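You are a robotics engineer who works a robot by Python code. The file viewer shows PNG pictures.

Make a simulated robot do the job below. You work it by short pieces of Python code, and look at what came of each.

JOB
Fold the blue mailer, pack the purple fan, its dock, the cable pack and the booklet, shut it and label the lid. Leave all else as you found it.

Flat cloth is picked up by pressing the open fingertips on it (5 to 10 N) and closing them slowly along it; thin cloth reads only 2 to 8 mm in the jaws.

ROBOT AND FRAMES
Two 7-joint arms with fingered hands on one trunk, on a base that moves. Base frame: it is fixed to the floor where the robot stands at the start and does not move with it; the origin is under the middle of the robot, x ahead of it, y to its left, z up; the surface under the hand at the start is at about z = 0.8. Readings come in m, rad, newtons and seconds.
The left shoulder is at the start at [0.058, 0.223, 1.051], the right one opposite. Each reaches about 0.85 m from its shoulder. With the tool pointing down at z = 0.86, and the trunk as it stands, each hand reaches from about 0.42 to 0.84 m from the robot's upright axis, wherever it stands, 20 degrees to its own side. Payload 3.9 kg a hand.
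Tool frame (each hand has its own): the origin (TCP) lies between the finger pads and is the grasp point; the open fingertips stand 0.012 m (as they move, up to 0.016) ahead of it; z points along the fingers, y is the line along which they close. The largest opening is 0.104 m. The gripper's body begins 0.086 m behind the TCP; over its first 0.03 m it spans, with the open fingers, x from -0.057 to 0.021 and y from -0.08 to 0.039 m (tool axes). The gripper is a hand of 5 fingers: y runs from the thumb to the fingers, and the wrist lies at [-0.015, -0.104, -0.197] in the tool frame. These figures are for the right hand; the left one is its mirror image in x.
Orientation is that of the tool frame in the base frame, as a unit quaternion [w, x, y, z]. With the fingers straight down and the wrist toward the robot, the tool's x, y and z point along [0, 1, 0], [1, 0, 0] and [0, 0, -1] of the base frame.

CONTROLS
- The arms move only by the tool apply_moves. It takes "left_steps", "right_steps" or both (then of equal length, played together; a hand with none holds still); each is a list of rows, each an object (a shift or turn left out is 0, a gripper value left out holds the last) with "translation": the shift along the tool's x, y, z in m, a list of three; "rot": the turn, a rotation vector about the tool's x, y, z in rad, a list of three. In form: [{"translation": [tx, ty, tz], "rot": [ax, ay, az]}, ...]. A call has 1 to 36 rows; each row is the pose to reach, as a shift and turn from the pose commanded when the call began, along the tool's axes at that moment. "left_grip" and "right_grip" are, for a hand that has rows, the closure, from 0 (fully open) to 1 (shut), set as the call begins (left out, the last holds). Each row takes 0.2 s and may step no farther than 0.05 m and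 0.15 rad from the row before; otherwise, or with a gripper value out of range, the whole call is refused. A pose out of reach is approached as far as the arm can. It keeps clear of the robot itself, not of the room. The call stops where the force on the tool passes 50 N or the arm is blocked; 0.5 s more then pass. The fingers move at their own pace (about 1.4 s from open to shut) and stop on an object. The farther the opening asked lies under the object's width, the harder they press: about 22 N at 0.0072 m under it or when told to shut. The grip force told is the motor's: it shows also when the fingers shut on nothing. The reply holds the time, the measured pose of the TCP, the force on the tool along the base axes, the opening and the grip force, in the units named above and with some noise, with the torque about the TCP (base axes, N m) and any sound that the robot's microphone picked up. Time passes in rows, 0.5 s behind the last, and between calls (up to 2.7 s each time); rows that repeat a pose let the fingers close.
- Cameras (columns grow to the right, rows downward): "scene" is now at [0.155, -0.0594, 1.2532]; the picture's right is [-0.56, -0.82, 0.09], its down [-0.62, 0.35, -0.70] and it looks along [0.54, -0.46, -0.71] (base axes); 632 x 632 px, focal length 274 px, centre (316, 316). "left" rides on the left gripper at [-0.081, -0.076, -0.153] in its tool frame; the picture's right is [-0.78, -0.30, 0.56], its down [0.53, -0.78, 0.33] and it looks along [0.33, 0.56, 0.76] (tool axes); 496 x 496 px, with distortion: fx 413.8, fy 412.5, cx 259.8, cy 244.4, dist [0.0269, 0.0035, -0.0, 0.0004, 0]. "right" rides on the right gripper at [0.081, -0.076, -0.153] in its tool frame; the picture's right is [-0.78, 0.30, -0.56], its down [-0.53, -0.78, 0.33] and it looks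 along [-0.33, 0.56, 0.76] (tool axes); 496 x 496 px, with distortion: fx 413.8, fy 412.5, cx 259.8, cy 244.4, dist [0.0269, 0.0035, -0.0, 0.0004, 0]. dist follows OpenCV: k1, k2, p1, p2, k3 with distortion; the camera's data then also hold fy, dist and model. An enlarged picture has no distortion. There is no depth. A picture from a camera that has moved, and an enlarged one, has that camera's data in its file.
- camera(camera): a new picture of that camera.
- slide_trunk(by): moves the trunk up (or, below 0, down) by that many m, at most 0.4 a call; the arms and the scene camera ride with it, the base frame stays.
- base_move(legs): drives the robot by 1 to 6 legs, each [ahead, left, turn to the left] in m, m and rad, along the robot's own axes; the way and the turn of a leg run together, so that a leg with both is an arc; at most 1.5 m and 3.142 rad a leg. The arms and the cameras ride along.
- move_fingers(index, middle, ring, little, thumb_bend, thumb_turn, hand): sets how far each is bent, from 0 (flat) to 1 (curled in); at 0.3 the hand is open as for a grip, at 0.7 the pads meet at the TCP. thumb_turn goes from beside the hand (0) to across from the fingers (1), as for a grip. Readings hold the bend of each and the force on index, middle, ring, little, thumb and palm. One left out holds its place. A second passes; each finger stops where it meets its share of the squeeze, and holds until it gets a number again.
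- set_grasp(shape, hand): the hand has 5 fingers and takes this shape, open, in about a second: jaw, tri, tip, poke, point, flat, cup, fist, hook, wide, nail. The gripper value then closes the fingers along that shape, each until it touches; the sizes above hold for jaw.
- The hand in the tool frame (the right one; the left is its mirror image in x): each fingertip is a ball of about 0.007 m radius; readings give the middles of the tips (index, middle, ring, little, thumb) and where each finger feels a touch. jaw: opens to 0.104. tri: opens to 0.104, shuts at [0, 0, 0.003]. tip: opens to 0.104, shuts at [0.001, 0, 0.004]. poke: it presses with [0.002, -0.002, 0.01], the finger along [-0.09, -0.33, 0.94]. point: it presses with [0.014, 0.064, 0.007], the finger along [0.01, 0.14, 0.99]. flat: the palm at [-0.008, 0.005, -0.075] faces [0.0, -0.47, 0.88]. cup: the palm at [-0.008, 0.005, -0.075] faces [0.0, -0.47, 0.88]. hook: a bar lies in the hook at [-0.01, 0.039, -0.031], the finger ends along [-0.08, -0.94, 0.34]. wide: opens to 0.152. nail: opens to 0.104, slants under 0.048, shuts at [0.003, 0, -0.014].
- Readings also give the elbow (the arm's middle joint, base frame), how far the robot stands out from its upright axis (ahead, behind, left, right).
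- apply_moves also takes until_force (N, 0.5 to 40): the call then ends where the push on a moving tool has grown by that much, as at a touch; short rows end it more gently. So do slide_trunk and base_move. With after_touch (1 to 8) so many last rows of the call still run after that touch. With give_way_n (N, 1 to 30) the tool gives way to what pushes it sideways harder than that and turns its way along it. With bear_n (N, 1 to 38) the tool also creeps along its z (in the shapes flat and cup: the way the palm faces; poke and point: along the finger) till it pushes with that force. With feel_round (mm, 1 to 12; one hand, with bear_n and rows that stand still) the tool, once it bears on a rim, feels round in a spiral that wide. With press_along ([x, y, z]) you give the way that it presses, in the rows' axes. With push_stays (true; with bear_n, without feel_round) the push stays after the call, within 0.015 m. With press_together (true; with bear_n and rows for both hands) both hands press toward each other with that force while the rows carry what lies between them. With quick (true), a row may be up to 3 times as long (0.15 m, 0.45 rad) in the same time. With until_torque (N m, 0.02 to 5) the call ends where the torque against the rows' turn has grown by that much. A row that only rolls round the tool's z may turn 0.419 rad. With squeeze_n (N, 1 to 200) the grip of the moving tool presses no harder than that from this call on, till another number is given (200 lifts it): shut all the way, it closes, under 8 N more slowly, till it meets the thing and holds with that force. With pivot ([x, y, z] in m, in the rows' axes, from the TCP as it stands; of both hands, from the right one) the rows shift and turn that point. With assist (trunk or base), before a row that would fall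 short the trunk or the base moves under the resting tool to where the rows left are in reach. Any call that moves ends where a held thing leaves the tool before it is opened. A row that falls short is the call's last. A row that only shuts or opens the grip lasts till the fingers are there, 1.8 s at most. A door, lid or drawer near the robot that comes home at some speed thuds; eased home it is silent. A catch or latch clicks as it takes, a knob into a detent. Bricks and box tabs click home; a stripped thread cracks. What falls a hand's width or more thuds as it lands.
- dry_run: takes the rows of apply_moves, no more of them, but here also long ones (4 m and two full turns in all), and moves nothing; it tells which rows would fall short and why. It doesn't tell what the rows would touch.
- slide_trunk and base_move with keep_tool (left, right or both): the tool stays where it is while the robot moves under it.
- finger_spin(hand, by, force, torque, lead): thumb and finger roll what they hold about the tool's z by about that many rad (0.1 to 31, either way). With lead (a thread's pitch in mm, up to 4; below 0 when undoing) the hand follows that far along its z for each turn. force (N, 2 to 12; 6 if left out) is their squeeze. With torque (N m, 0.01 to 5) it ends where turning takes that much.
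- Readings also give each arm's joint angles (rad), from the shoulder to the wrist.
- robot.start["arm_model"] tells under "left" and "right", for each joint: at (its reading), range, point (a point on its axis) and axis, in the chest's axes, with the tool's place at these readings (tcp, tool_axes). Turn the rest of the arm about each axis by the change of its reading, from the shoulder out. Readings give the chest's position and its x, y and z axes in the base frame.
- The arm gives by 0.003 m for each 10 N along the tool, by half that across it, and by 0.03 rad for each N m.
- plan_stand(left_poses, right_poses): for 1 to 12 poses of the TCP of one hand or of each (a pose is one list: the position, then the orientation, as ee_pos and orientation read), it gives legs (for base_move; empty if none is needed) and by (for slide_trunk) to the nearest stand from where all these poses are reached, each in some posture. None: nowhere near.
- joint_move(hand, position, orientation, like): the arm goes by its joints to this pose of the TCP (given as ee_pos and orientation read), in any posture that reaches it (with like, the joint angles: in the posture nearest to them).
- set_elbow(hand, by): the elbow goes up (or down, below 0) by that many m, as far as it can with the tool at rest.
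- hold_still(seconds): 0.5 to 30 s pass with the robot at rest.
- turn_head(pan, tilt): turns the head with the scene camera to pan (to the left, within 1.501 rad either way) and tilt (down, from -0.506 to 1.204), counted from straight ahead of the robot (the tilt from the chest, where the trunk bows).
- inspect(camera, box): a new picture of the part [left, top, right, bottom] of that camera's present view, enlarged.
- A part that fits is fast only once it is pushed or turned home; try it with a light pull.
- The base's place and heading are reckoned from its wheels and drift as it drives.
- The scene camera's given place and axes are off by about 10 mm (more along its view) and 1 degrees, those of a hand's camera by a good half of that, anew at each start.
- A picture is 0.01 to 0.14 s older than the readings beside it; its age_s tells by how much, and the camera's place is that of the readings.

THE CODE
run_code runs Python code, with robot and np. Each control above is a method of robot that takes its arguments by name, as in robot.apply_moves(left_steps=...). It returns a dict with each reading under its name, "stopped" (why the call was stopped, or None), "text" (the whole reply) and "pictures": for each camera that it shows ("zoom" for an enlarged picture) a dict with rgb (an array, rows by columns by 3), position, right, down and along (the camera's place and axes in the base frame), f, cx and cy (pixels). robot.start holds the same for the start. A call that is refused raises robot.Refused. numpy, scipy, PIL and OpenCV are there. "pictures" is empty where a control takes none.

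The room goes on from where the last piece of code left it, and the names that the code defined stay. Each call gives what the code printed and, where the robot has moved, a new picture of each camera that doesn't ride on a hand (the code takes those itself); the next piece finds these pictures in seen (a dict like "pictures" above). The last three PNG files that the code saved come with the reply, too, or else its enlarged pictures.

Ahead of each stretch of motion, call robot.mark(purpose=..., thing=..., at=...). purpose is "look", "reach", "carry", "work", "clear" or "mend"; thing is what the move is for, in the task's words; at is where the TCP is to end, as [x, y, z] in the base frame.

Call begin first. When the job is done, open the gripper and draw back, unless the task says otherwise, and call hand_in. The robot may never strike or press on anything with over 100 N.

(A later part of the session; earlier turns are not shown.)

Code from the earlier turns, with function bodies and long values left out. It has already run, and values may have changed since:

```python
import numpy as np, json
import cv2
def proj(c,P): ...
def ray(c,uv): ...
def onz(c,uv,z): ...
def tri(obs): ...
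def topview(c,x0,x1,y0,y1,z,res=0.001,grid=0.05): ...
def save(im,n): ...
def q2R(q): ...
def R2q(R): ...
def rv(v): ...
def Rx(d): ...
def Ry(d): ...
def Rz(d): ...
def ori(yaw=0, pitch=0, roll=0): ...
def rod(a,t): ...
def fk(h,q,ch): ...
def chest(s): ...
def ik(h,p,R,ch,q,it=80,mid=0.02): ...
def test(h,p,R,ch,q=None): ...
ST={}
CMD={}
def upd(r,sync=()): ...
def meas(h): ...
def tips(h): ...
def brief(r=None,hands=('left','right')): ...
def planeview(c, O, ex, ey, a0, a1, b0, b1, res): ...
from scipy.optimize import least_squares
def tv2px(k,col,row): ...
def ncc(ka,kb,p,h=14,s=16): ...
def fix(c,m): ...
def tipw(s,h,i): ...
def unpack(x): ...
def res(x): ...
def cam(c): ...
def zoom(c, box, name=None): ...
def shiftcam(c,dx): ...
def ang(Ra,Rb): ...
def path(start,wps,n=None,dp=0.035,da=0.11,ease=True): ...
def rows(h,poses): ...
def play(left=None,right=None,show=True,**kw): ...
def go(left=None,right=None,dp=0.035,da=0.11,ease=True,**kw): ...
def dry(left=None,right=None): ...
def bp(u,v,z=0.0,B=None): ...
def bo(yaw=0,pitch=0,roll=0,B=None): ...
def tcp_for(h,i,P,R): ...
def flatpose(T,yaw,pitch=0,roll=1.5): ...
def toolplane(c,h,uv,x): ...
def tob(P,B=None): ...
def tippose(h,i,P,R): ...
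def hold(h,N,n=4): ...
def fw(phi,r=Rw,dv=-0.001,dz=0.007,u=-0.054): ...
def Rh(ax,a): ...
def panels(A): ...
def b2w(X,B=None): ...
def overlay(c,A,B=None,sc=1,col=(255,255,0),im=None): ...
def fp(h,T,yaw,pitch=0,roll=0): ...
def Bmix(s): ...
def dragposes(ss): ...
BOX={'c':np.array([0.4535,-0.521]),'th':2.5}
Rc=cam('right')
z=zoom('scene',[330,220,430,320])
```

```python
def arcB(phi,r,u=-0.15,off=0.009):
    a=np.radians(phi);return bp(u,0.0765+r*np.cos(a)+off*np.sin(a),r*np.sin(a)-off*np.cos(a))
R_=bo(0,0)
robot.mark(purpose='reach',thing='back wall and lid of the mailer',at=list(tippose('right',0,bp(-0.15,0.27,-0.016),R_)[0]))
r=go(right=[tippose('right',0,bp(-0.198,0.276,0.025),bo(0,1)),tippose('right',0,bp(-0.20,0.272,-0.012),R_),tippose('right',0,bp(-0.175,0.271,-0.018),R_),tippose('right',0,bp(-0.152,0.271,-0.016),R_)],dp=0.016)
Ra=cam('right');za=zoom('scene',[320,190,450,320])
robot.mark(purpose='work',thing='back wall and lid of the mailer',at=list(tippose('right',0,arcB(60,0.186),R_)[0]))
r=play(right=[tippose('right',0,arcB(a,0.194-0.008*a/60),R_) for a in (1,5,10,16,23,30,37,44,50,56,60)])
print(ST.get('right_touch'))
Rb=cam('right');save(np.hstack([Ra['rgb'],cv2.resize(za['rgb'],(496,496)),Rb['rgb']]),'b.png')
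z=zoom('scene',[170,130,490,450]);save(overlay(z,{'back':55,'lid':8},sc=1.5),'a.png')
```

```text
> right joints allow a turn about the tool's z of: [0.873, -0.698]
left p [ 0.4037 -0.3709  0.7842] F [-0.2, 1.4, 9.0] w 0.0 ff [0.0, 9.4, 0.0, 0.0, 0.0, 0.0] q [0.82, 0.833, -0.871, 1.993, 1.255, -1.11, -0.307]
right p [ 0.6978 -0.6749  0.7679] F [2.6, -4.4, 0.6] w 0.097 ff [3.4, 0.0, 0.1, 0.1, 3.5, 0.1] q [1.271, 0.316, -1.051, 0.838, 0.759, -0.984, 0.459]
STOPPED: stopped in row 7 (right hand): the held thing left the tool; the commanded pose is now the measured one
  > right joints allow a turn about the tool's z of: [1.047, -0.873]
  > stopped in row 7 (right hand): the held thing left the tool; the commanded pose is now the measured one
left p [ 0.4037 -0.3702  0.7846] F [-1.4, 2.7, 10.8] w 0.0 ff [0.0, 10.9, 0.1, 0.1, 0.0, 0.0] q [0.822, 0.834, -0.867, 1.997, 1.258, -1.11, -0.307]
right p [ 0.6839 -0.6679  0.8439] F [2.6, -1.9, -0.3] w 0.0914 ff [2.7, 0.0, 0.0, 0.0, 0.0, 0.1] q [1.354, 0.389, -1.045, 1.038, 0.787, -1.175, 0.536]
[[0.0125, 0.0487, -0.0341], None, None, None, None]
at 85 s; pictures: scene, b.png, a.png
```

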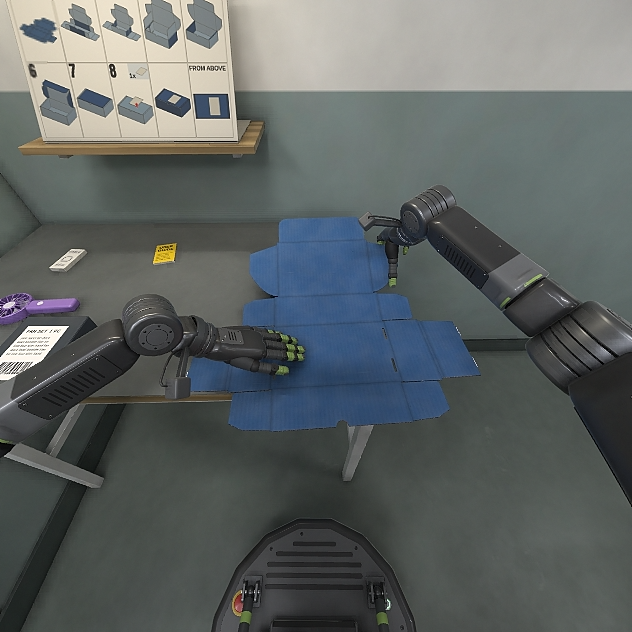

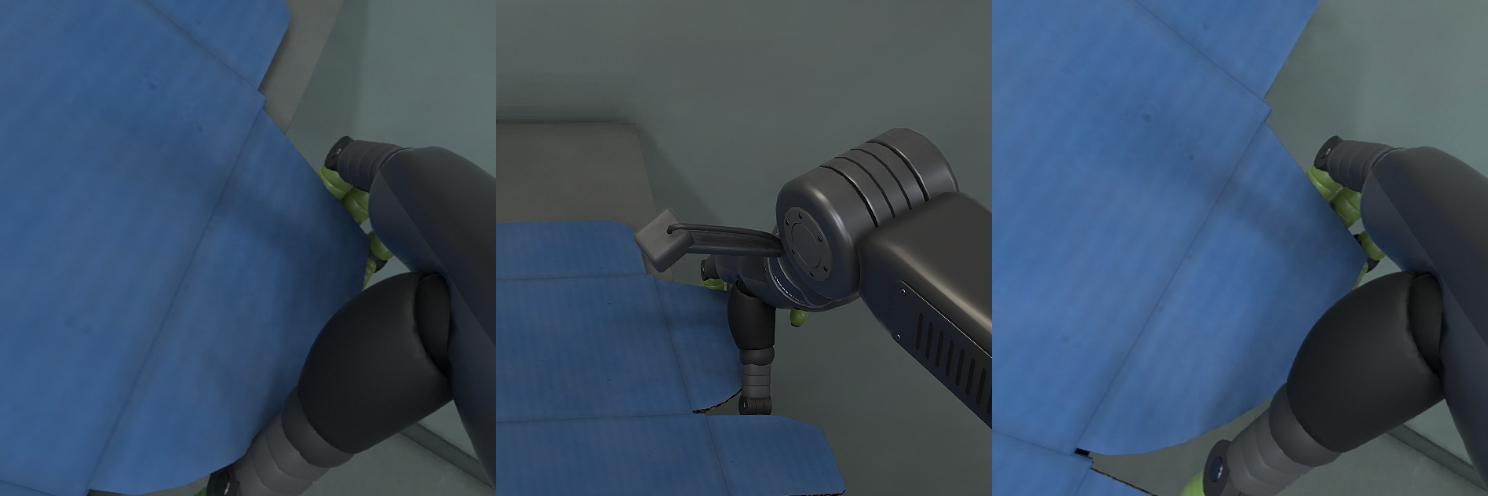

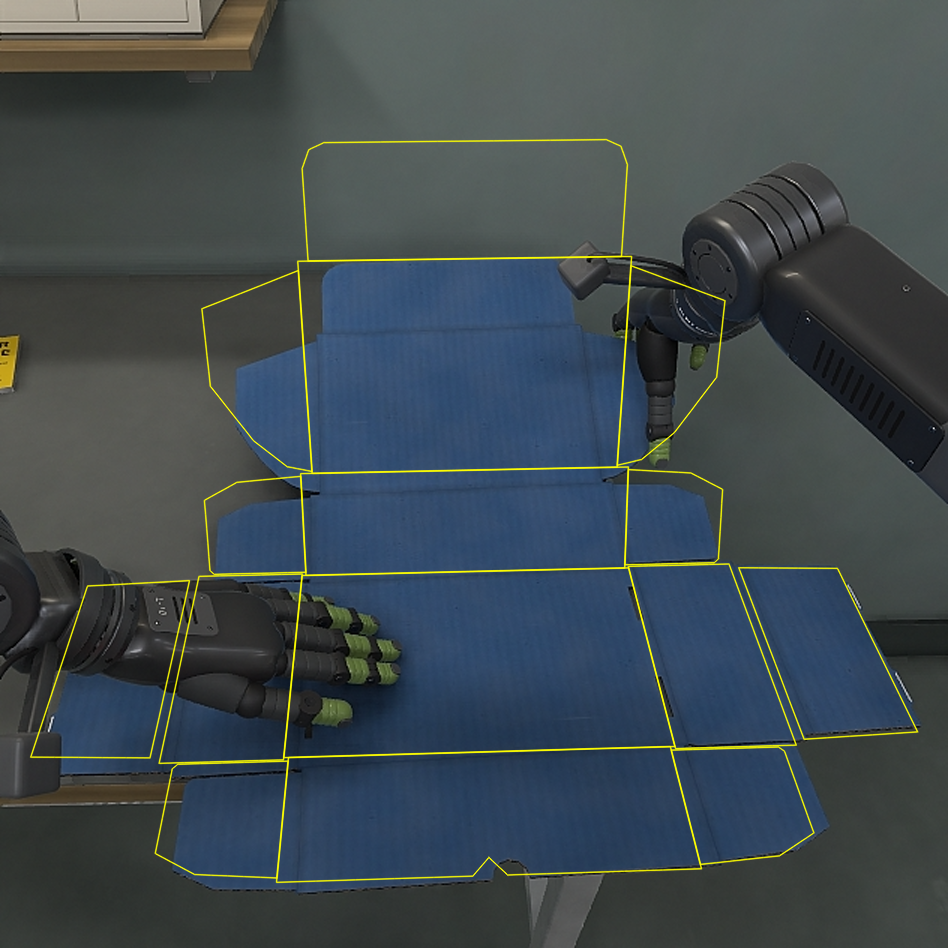

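```python
def fitbox(obs,names,A0,B0=None,pose=True):
    # obs: (camera, scale, panel, vertex, (x,y))
    B0=B0 or BOX
    def un(x):
        B={'c':B0['c']+x[:2]*0.01*pose,'th':B0['th']+x[2]*pose};A=dict(A0);A.update(dict(zip(names,x[3:])));return B,A
    def f(x):
        B,A=un(x);P=panels(A)
        return np.r_[np.concatenate([(proj(c,bp(*P[k][i],B=B))+0.5)*sc-0.5-uv for c,sc,k,i,uv in obs]),x[:3]*0.05,(x[3:]-x0[3:])*0.02]
    x0=np.r_[0,0,0,[A0.get(n,0.) for n in names]].astype(float)
    s=least_squares(f,x0,loss='soft_l1',f_scale=3)
    B,A=un(s.x);print(B,{k:round(float(v),1) for k,v in A.items()},np.round(s.fun[:2*len(obs)]).reshape(-1,2).tolist());return B,A
ob=[(z,1.5,k,i,uv) for k,i,uv in [('front',5,(716,868)),('front',1,(297,893)),('earFR',3,(829,826)),('earFL',3,(172,871)),('front',3,(513,861)),('earBR',3,(703,493)),('earBL',3,(222,512)),('dustL',4,(238,370)),('lid',1,(318,334)),('lid',2,(581,324)),('dustL',0,(318,492)),('dustR',0,(605,481)),('earFL',0,(302,771))]]
BOX,ANG=fitbox(ob,['back','lid','front'],{'back':15,'lid':8})
print(tob(tips('right')),tob(tips('left'))[1],panels(ANG)['dustR'])
save(overlay(z,ANG,sc=1.5),'a.png');save(overlay(cam('right'),ANG,sc=1.5),'b.png')
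```

```text
{'c': array([ 0.4513, -0.5279]), 'th': np.float64(4.495626848406987)} {'back': 15.4, 'lid': 8.0, 'front': -2.2} [[3.0, -2.0], [0.0, 2.0], [-1.0, 0.0], [1.0, -1.0], [-4.0, 1.0], [2.0, 2.0], [-4.0, 6.0], [0.0, -2.0], [1.0, 0.0], [-1.0, 1.0], [3.0, -1.0], [-3.0, -2.0], [0.0, -1.0]]
[[-0.1511  0.2556  0.0567]
 [-0.1689  0.2575  0.0523]
 [-0.1875  0.2505  0.0561]
 [-0.2062  0.2389  0.0719]
 [-0.1556  0.1499  0.0443]] [0.0639 0.006  0.0048] [[-0.114   0.1531  0.0213]
 [-0.132   0.1567  0.0229]
 [-0.155   0.1751  0.0309]
 [-0.182   0.2118  0.0468]
 [-0.182   0.2604  0.0678]
 [-0.114   0.2825  0.0774]]
at 85 s; pictures: a.png, b.png
```

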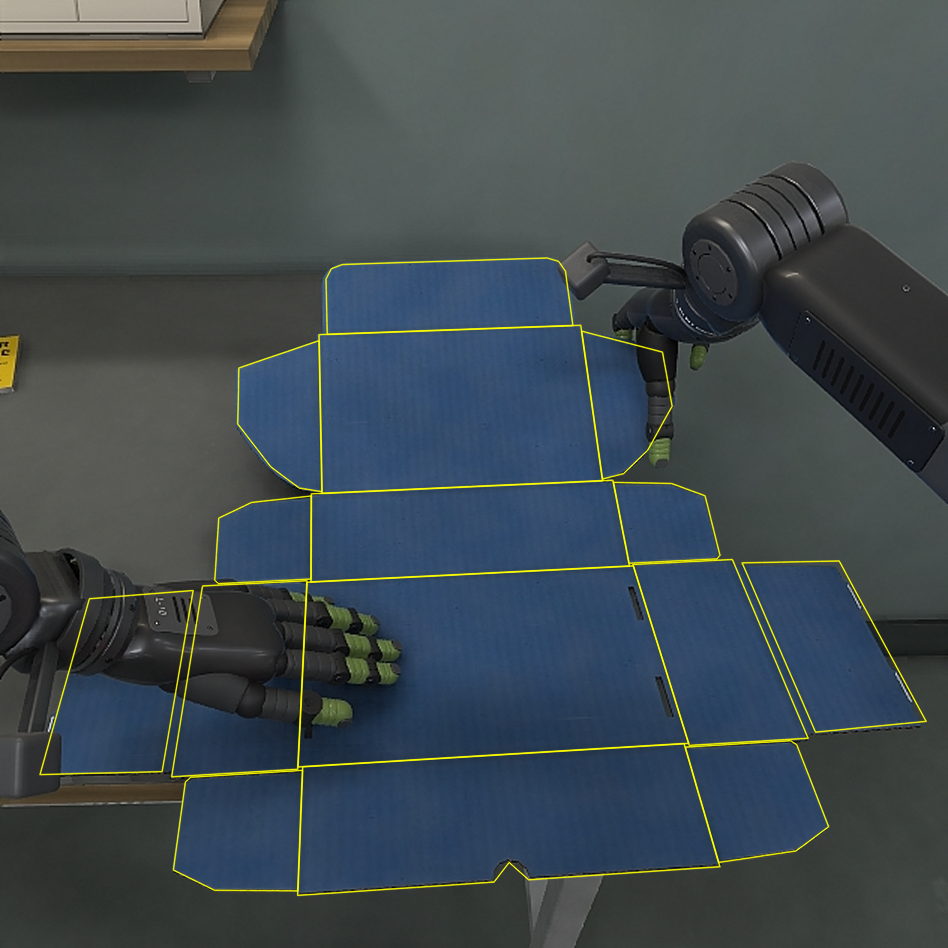

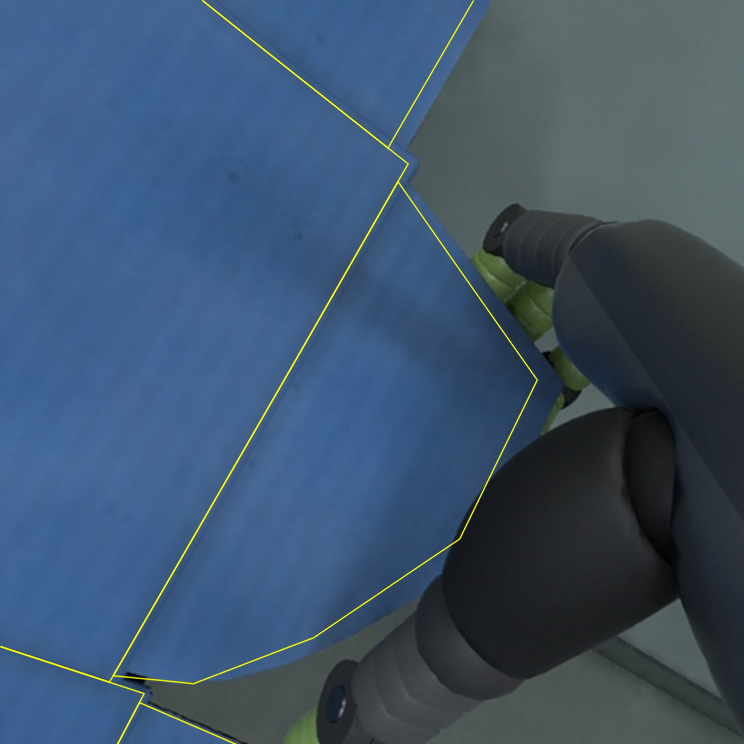

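```python
R_=bo(-2,0)
robot.mark(purpose='work',thing='back wall and lid of the mailer',at=list(tippose('right',0,arcB(90,0.186),R_)[0]))
r=play(right=[tippose('right',0,arcB(a,np.interp(a,[20,45,90],[0.192,0.190,0.185])),R_) for a in (24,30,37,45,53,61,69,77,84,90)])
print(ST.get('right_touch'))
z=zoom('scene',[170,130,490,450]);save(overlay(z,{'back':80,'lid':15},sc=1.5),'a.png');save(cam('right')['rgb'],'b.png')
```

```text
> right joints allow a turn about the tool's z of: [2.618, -3.316]
left p [ 0.4026 -0.3694  0.7811] F [-2.6, 1.4, 10.1] w 0.0961 ff [0.0, 8.4, 0.4, 0.0, 0.0, 0.0] q [0.82, 0.829, -0.873, 1.99, 1.255, -1.114, -0.314]
right p [ 0.513  -0.683   0.9686] F [1.8, -0.1, 0.6] w 0.0939 ff [1.3, 0.0, 0.1, 0.0, 0.1, 0.1] q [1.379, 0.757, -0.929, 1.909, 0.944, -1.649, 0.862]
[[0.0093, 0.028, -0.0159], None, None, None, None]
at 87 s; pictures: scene, a.png, b.png
```

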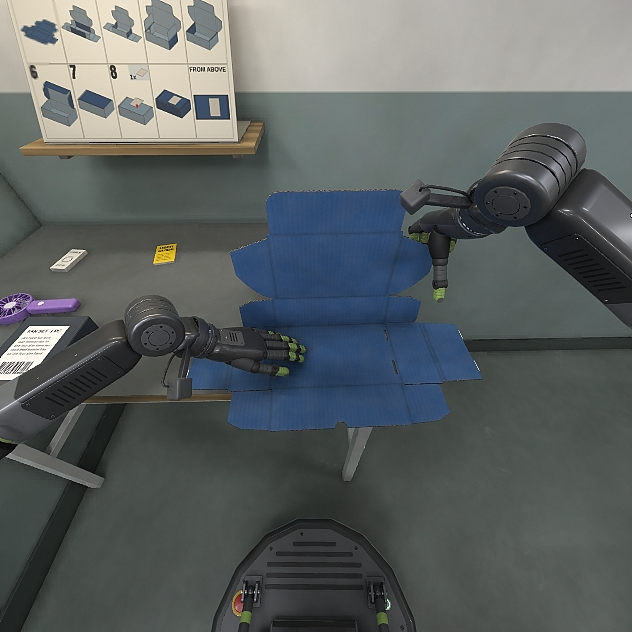

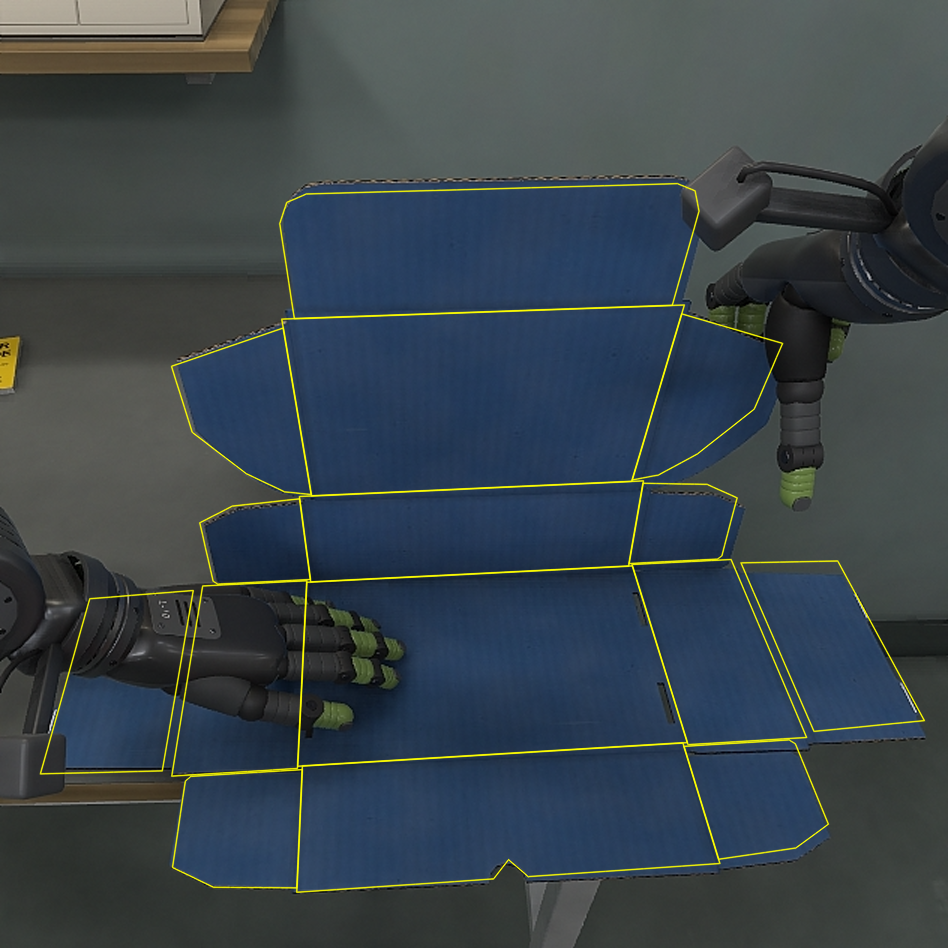

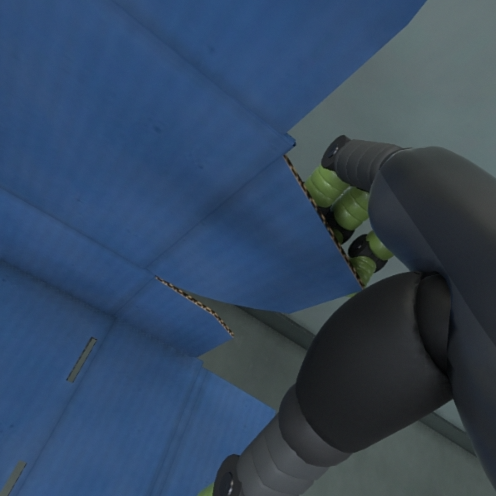

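```python
BOX={'c':np.array([0.4495,-0.5275]),'th':3.5}
R_=bo(-1,0)
robot.mark(purpose='work',thing='back wall and lid of the mailer',at=list(tippose('right',0,arcB(128,0.183),R_)[0]))
r=play(right=[tippose('right',0,arcB(a,0.183),R_) for a in (95,102,109,116,122,126,128)])
print(ST.get('right_touch'))
za=zoom('scene',[170,130,490,450]);Ra=cam('right')
r=play(right=[tippose('right',0,arcB(a,0.183),R_) for a in (123,115,106,97,89,84)])
z=zoom('scene',[170,130,490,450]);save(np.hstack([overlay(za,{'back':115,'lid':18},sc=1.25),overlay(z,{'back':85,'lid':0},sc=1.25)]),'a.png');save(np.hstack([Ra['rgb'],cam('right')['rgb']]),'b.png')
```

```text
> right joints allow a turn about the tool's z of: [1.745, -4.014]
left p [ 0.4021 -0.3719  0.7802] F [-1.1, -0.3, 9.3] w 0.0 ff [0.1, 10.0, 0.0, 0.0, 0.1, 0.0] q [0.82, 0.829, -0.873, 1.99, 1.255, -1.108, -0.314]
right p [ 0.3955 -0.6907  0.9357] F [-0.5, -0.6, 0.1] w 0.0933 ff [1.0, 0.0, 0.1, 0.0, 0.0, 0.0] q [1.215, 0.956, -0.873, 2.363, 0.969, -1.719, 1.1]
[[0.0126, 0.029, -0.0094], None, None, None, None]
  > right joints allow a turn about the tool's z of: [2.618, -2.443]
left p [ 0.4032 -0.372   0.7819] F [-1.3, 0.1, 10.2] w 0.0 ff [0.1, 9.9, 0.1, 0.0, 0.1, 0.0] q [0.82, 0.831, -0.871, 1.991, 1.258, -1.11, -0.314]
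right p [ 0.5307 -0.6825  0.9639] F [1.3, -1.1, 0.6] w 0.0931 ff [0.3, 0.0, 0.4, 0.0, 0.0, 0.0] q [1.374, 0.721, -0.932, 1.834, 0.918, -1.625, 0.824]
at 92 s; pictures: scene, a.png, b.png
```

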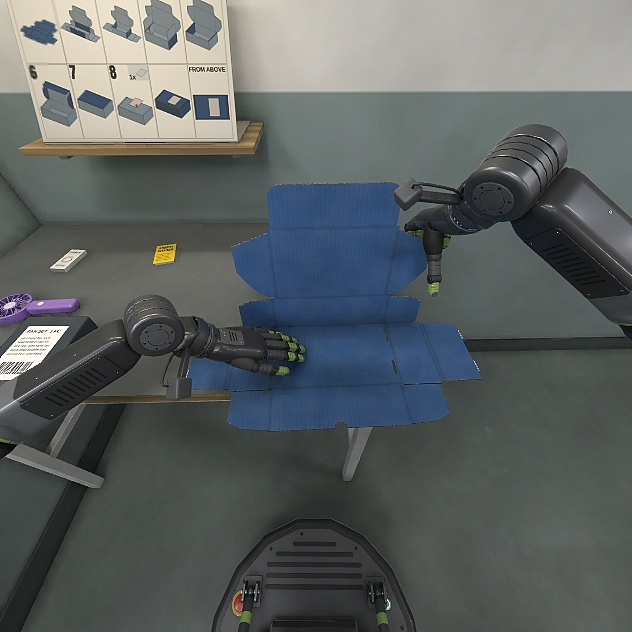

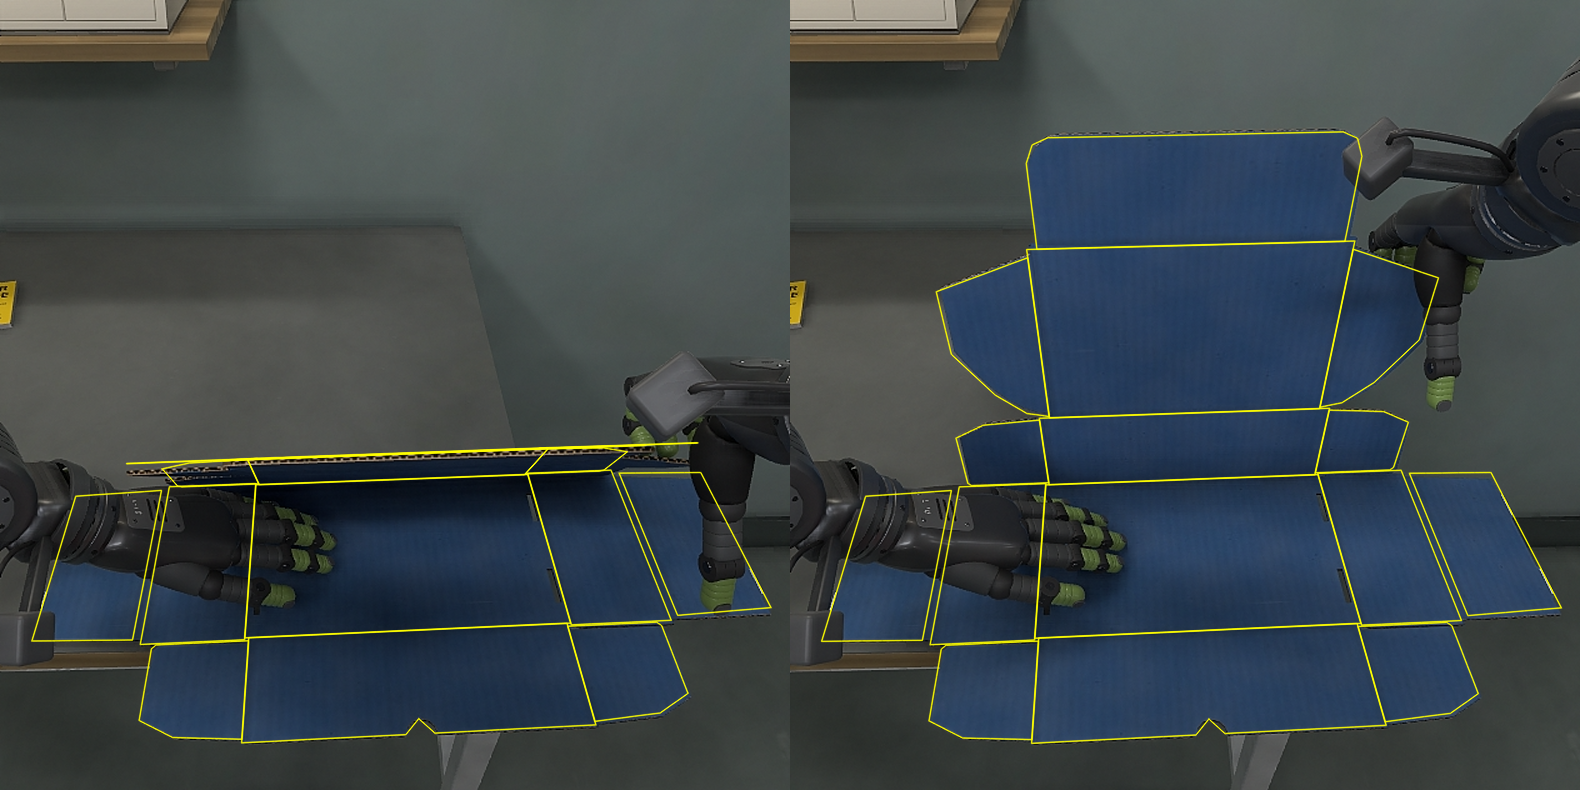

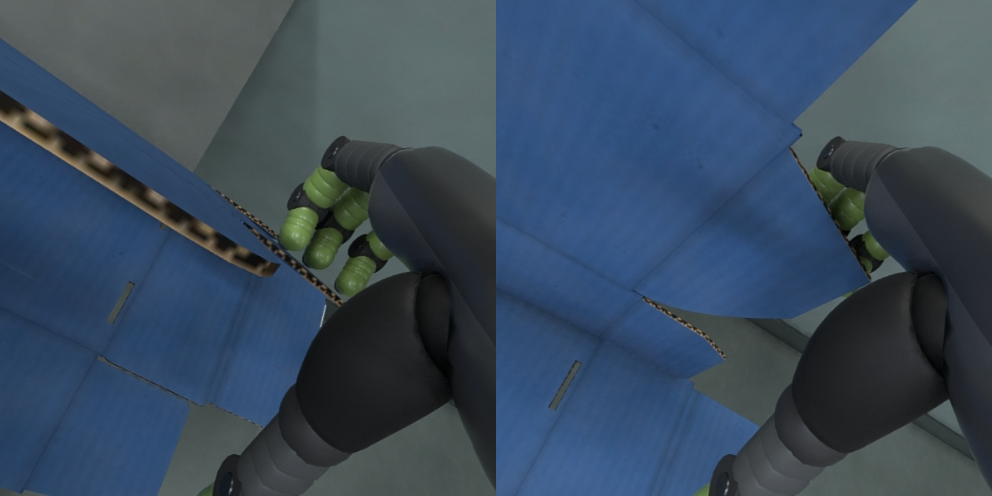

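```python
robot.mark(purpose='clear',thing='back wall and lid of the mailer',at=list(tippose('right',0,arcB(70,0.183),R_)[0]))
r=play(right=[tippose('right',0,arcB(a,0.183),R_) for a in (80,75,70)])
z=zoom('scene',[170,130,490,450]);save(overlay(z,{'back':75,'lid':0},sc=1.5),'a.png');save(cam('right')['rgb'],'b.png')
```

```text
> right joints allow a turn about the tool's z of: [2.269, -2.094]
left p [ 0.4039 -0.3724  0.7851] F [-0.2, -3.1, 9.4] w 0.0 ff [0.0, 9.6, 0.1, 0.1, 0.1, 0.1] q [0.822, 0.829, -0.871, 1.995, 1.257, -1.114, -0.309]
right p [ 0.5744 -0.6804  0.9544] F [1.3, 1.0, 0.0] w 0.093 ff [0.2, 0.0, 0.2, 0.1, 0.1, 0.0] q [1.386, 0.644, -0.953, 1.653, 0.878, -1.548, 0.738]
at 93 s; pictures: scene, a.png, b.png
```

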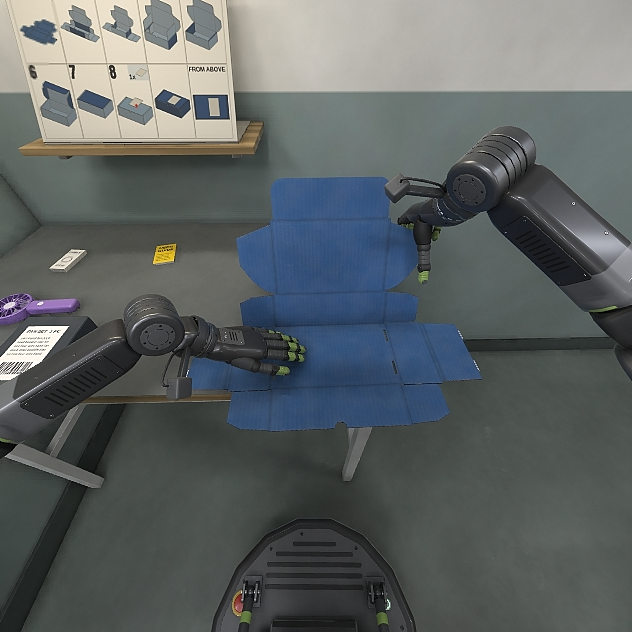

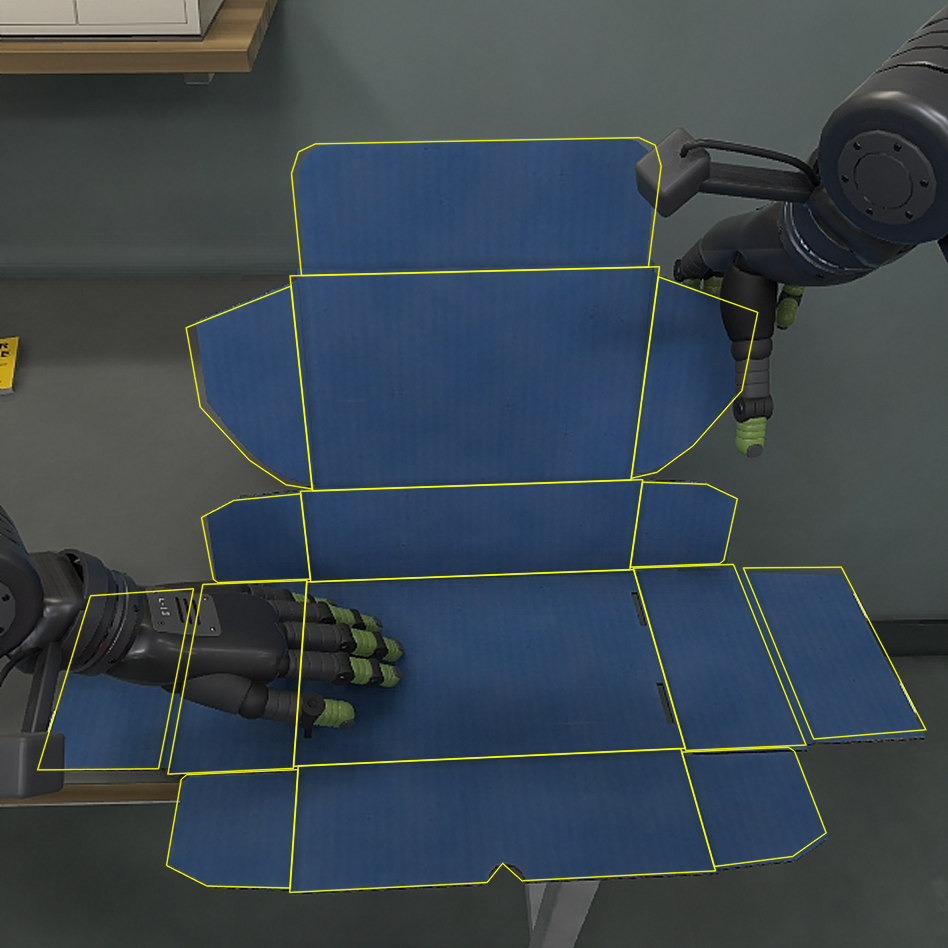

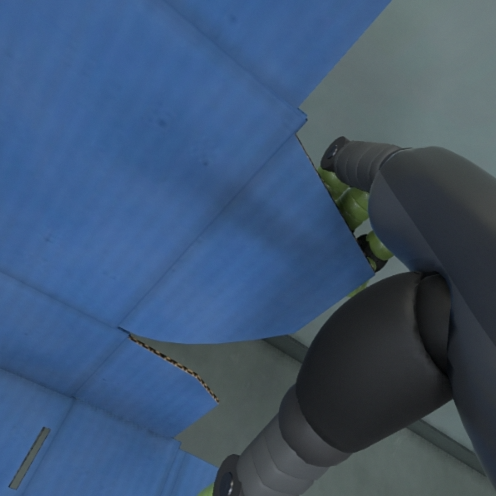

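```python
r=play(right=[tippose('right',0,arcB(a,0.187),R_) for a in (65,59,54)])
z=zoom('scene',[170,130,490,450]);save(overlay(z,{'back':65,'lid':0},sc=1.5),'a.png');save(cam('right')['rgb'],'b.png')
```

```text
> right joints allow a turn about the tool's z of: [1.745, -1.571]
left p [ 0.4039 -0.3721  0.7849] F [0.0, -2.5, 9.3] w 0.0 ff [0.0, 9.4, 0.0, 0.0, 0.1, 0.1] q [0.822, 0.831, -0.871, 1.995, 1.257, -1.114, -0.309]
right p [ 0.6199 -0.6754  0.9317] F [0.8, 0.2, -0.2] w 0.093 ff [0.1, 0.0, 0.1, 0.0, 0.0, 0.0] q [1.403, 0.564, -0.997, 1.445, 0.852, -1.435, 0.66]
at 95 s; pictures: scene, a.png, b.png
```

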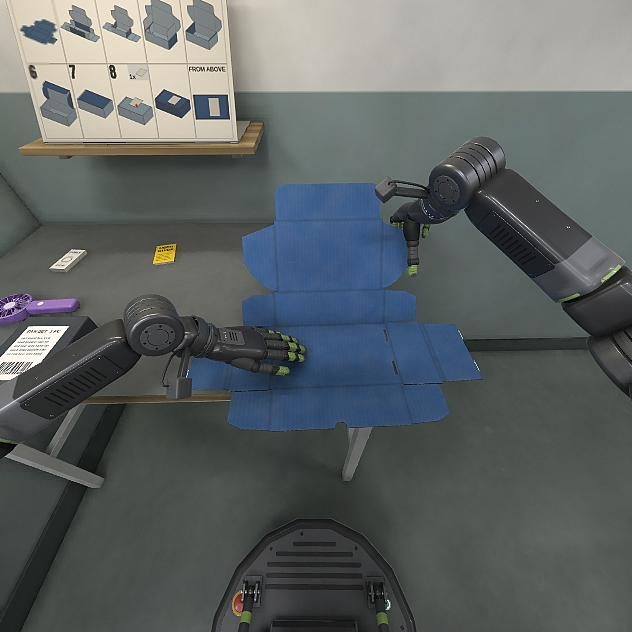

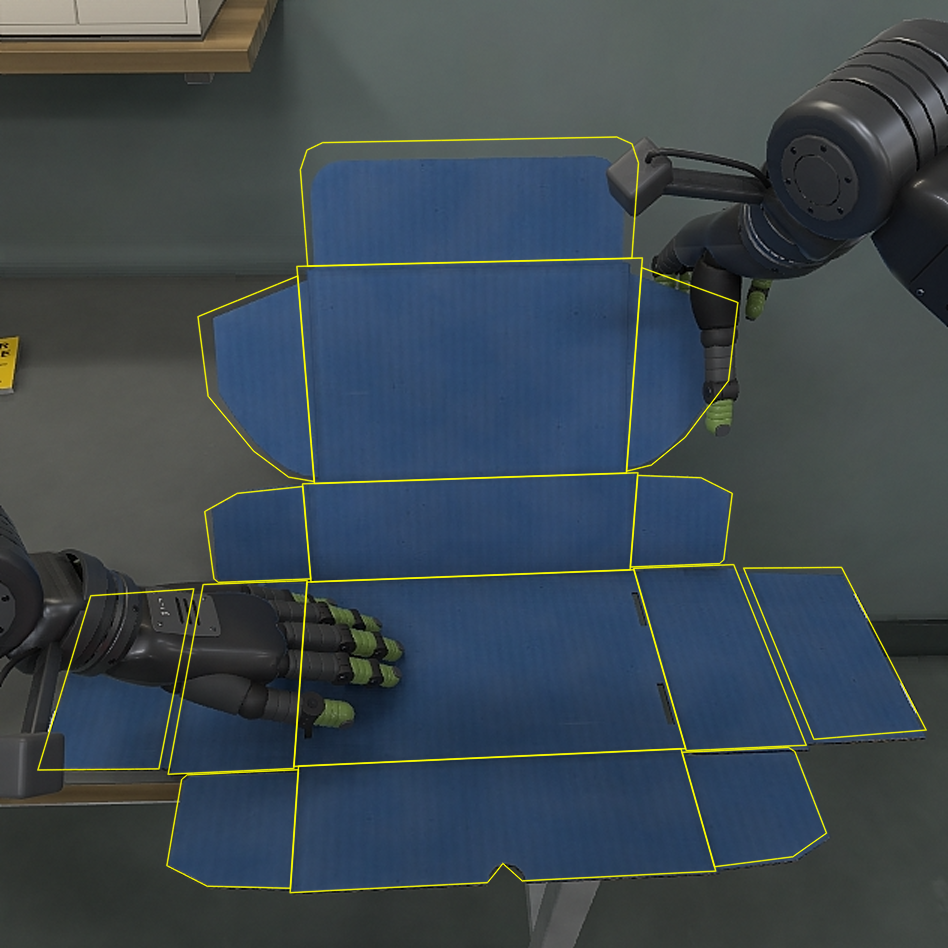

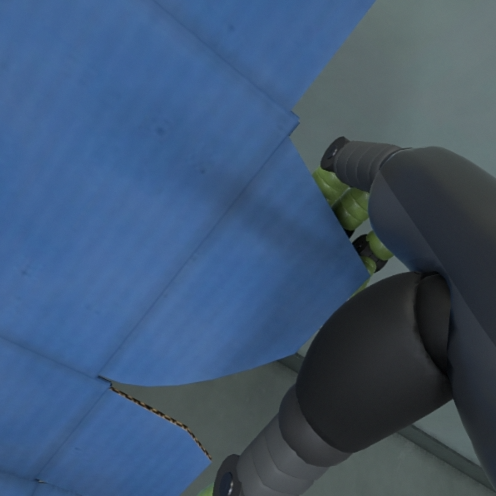

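```python
ob=[(z,1.5,k,i,uv) for k,i,uv in [('front',5,(717,873)),('front',1,(292,892)),('earFR',3,(828,833)),('earFL',3,(166,866)),('earBR',3,(730,494)),('earBL',3,(208,513)),('dustL',4,(214,320)),('lid',1,(308,268)),('lid',2,(632,260)),('dustL',0,(315,483)),('dustR',0,(626,472)),('tuck',3,(333,161)),('tuck',4,(601,157))]]
BOX,ANG=fitbox(ob,['back','lid','tuck','dustL','front'],{'back':62,'lid':-4})
robot.mark(purpose='work',thing='back wall and lid of the mailer',at=list(CMD['right'][0]))
r=upd(robot.base_move(legs=[[-0.07,0,0]],keep_tool='both'),('right','left'));brief();print(ST['robot x, y, heading'])
Th=bp(0.193,-0.008,0)
robot.mark(purpose='work',thing='blue mailer (hold)',at=list(fp('left',Th,-70,-8)[0]))
pl,Rl=CMD['left']
r=go(left=[(pl+[0,0.015,0.018],Rl),fp('left',Th+[0,-0.015,0.02],-70,-8),fp('left',Th+[0,0,0.006],-70,-8)],show=False)
r=play(left=[fp('left',Th+[0,0,0.006-0.003*i],-70,-8) for i in range(1,8)],until_force=9,show=False)
r=hold('left',12,3)
print(tob(tips('left')),tob(tips('right')))
z=zoom('scene',[150,130,470,450]);save(overlay(z,ANG,sc=1.5),'a.png')
```

```text
{'c': array([ 0.4484, -0.5287]), 'th': np.float64(3.324669309672869)} {'back': 64.3, 'lid': -11.1, 'tuck': -7.3, 'dustL': -10.8, 'front': 0.8} [[1.0, -1.0], [-1.0, 1.0], [1.0, 2.0], [1.0, -1.0], [4.0, 0.0], [-2.0, -2.0], [0.0, -2.0], [-4.0, 1.0], [-0.0, 1.0], [1.0, -2.0], [2.0, -0.0], [-1.0, -0.0], [-3.0, -1.0]]
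left p [ 0.4032 -0.371   0.7837] F [-1.7, -2.5, 9.4] w 0.0 ff [0.0, 8.8, 0.0, 0.1, 0.0, 0.0] q [0.932, 0.698, -0.871, 1.716, 1.326, -1.154, -0.475]
right p [ 0.6212 -0.6739  0.9322] F [-0.4, 0.7, -0.1] w 0.093 ff [0.0, 0.1, 0.1, 0.1, 0.1, 0.0] q [1.489, 0.387, -0.995, 1.028, 0.846, -1.304, 0.466]
[-0.0945, -0.4935, 0.01]
  > left joints allow a turn about the tool's z of: [2.618, -3.142]
left p [ 0.3822 -0.2394  0.8012] F [-2.1, -0.7, 9.1] w 0.0 ff [0.0, 9.7, 0.1, 0.1, 0.0, 0.0] q [0.96, 0.923, -0.81, 1.702, 1.478, -1.353, -0.649]
right p [ 0.6209 -0.6736  0.9323] F [0.1, -1.0, -0.3] w 0.093 ff [0.0, 0.1, 0.1, 0.1, 0.1, 0.1] q [1.489, 0.387, -0.997, 1.028, 0.846, -1.304, 0.466]
[[ 0.1954 -0.0317  0.0083]
 [ 0.192  -0.0069  0.0023]
 [ 0.2067  0.0107  0.0077]
 [ 0.2351  0.0267  0.0202]
 [ 0.2221 -0.0698  0.0375]] [[-0.1467  0.1964  0.146 ]
 [-0.1644  0.2007  0.1411]
 [-0.184   0.1942  0.1437]
 [-0.2024  0.1832  0.1605]
 [-0.1553  0.0894  0.1346]]
at 101 s; pictures: scene, a.png
```

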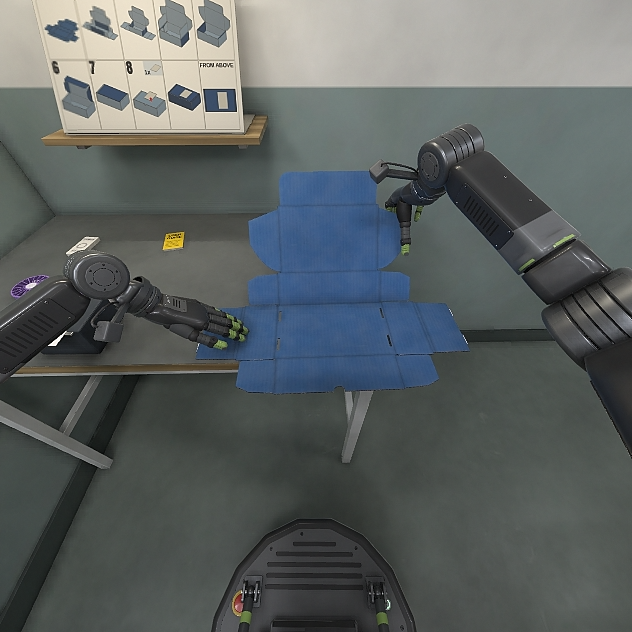

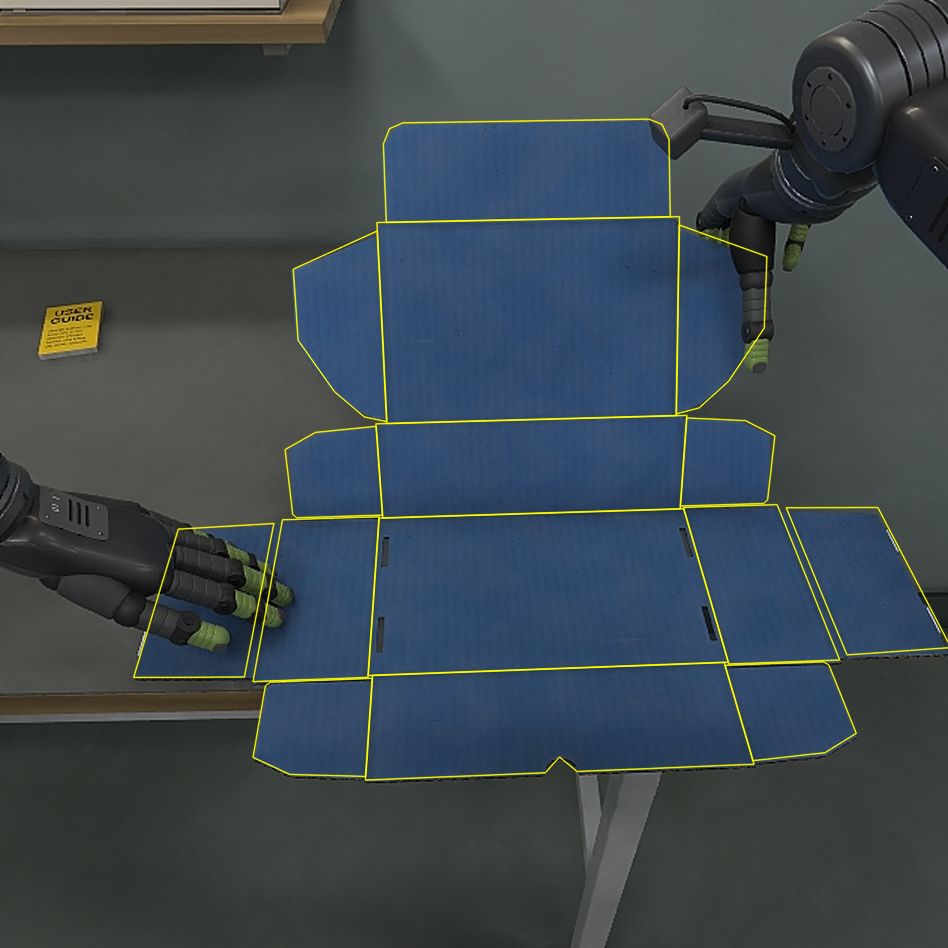

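```python
def RB(a): return bo(-1+np.interp(a,[110,160],[0,8]),np.interp(a,[110,160],[0,-12]))
robot.mark(purpose='work',thing='back wall and lid of the mailer',at=list(tippose('right',0,arcB(156,0.182),RB(156))[0]))
r=play(right=[tippose('right',0,arcB(a,np.interp(a,[55,90],[0.188,0.182]),u=-0.147),RB(a)) for a in (60,69,79,89,99,109,119,128,137,145,151,155,156,156,156)])
print(ST.get('right_touch'),tob(tips('right')))
z=zoom('scene',[150,160,470,480]);save(overlay(z,{'back':146,'lid':15},sc=1.5),'a.png');save(np.hstack([overlay(cam('left'),{'back':146,'lid':15}),overlay(cam('right'),{'back':146,'lid':15})]),'b.png')
```

```text
> right joints allow a turn about the tool's z of: [2.443, -3.665]
left p [ 0.3823 -0.241   0.8013] F [-1.1, -0.1, 12.1] w 0.0 ff [0.1, 12.1, 0.0, 0.1, 0.0, 0.1] q [0.953, 0.925, -0.806, 1.7, 1.482, -1.34, -0.656]
right p [ 0.3366 -0.6974  0.8761] F [0.9, 0.7, 2.8] w 0.0931 ff [1.1, 1.4, 0.0, 0.0, 0.0, 0.1] q [1.122, 0.941, -0.904, 2.187, 1.044, -1.627, 0.873]
[[0.0122, 0.0294, -0.0094], [-0.0055, 0.033, -0.0036], None, None, None] [[-0.1499 -0.0874  0.0833]
 [-0.1671 -0.0821  0.0776]
 [-0.1872 -0.0856  0.0814]
 [-0.2064 -0.0909  0.0999]
 [-0.1712 -0.1928  0.0925]]
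at 104 s; pictures: scene, a.png, b.png
```

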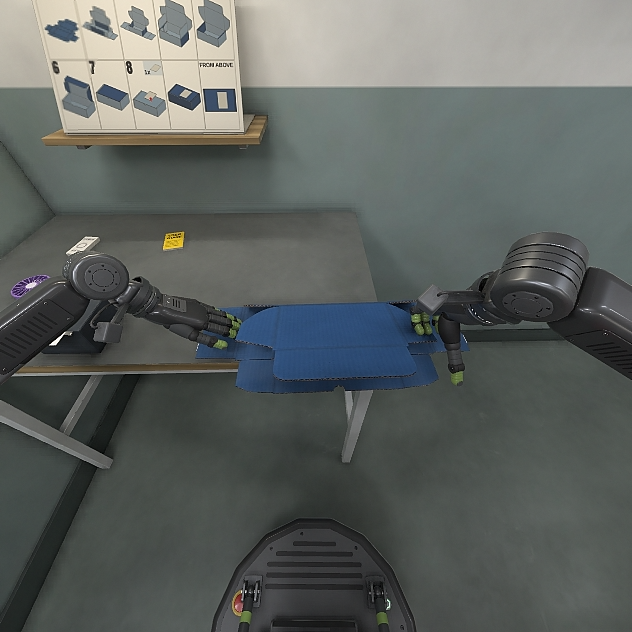

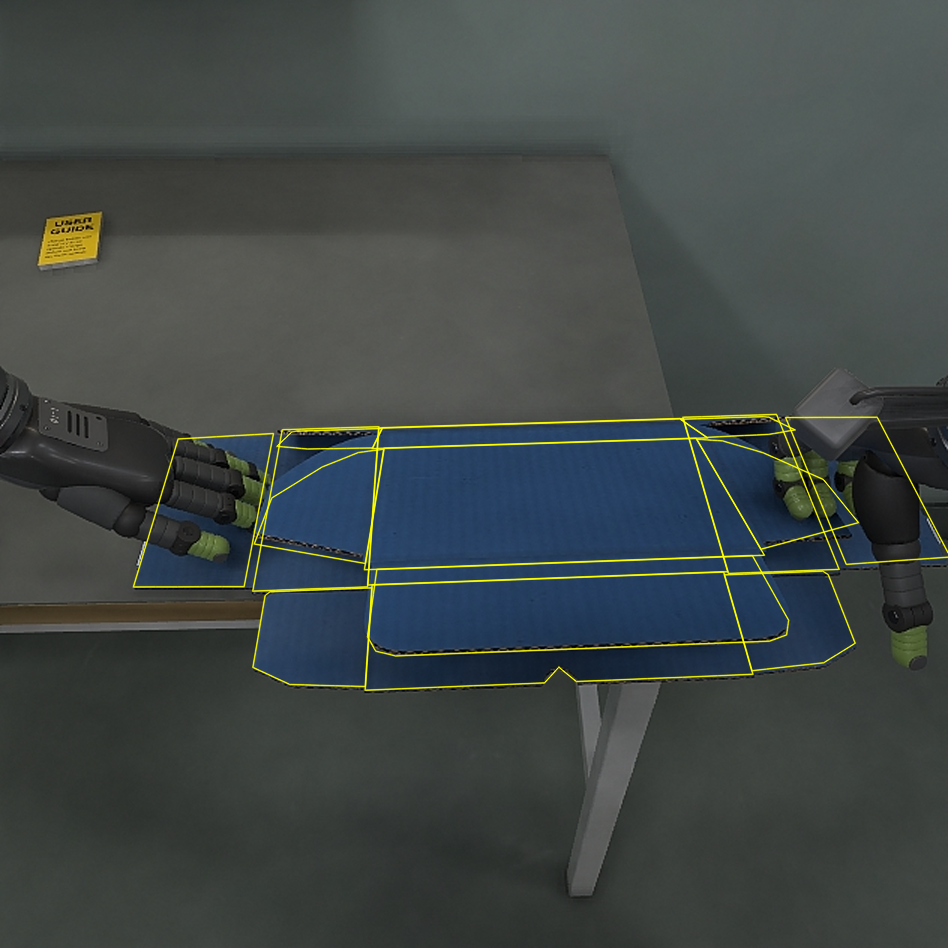

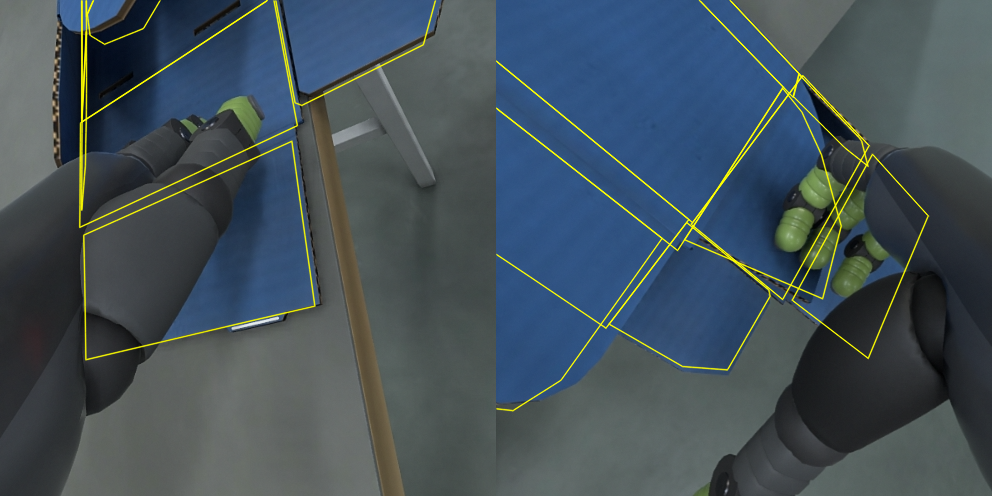

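```python
ob=[(z,1.5,k,i,uv) for k,i,uv in [('dustL',4,(258,537)),('tuck',3,(398,651)),('tuck',4,(766,640)),('earBL',4,(312,433)),('earBL',5,(376,432)),('lid',1,(366,560)),('lid',2,(764,548))]]
_,A2=fitbox(ob,['back','lid','tuck'],{'back':135,'lid':25},pose=False)
robot.mark(purpose='clear',thing='back wall and lid of the mailer',at=list(tippose('right',0,arcB(72,0.186),RB(72))[0]))
r=play(right=[tippose('right',0,arcB(a,np.interp(a,[55,90],[0.188,0.182]),u=-0.147),RB(a)) for a in (151,143,134,124,114,104,94,85,77,72)])
z=zoom('scene',[150,130,470,450]);save(overlay(z,{'back':80,'lid':0},sc=1.5),'a.png');save(cam('right')['rgb'],'b.png')
```

```text
{'c': array([ 0.4484, -0.5287]), 'th': np.float64(3.324669309672869)} {'back': 137.4, 'lid': 27.2, 'tuck': -0.3} [[-4.0, -3.0], [-2.0, 2.0], [-0.0, -2.0], [-6.0, 1.0], [-5.0, -0.0], [-2.0, 2.0], [-2.0, -0.0]]
  > right joints allow a turn about the tool's z of: [1.571, -1.396]
left p [ 0.3827 -0.2409  0.8013] F [-1.4, 0.2, 12.8] w 0.0 ff [0.1, 12.6, 0.0, 0.0, 0.0, 0.0] q [0.951, 0.927, -0.805, 1.7, 1.482, -1.339, -0.656]
right p [ 0.5648 -0.6782  0.9603] F [0.6, 0.2, -0.2] w 0.0927 ff [0.0, 0.1, 0.3, 0.1, 0.1, 0.0] q [1.457, 0.52, -0.962, 1.353, 0.864, -1.466, 0.6]
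at 107 s; pictures: scene, a.png, b.png
```

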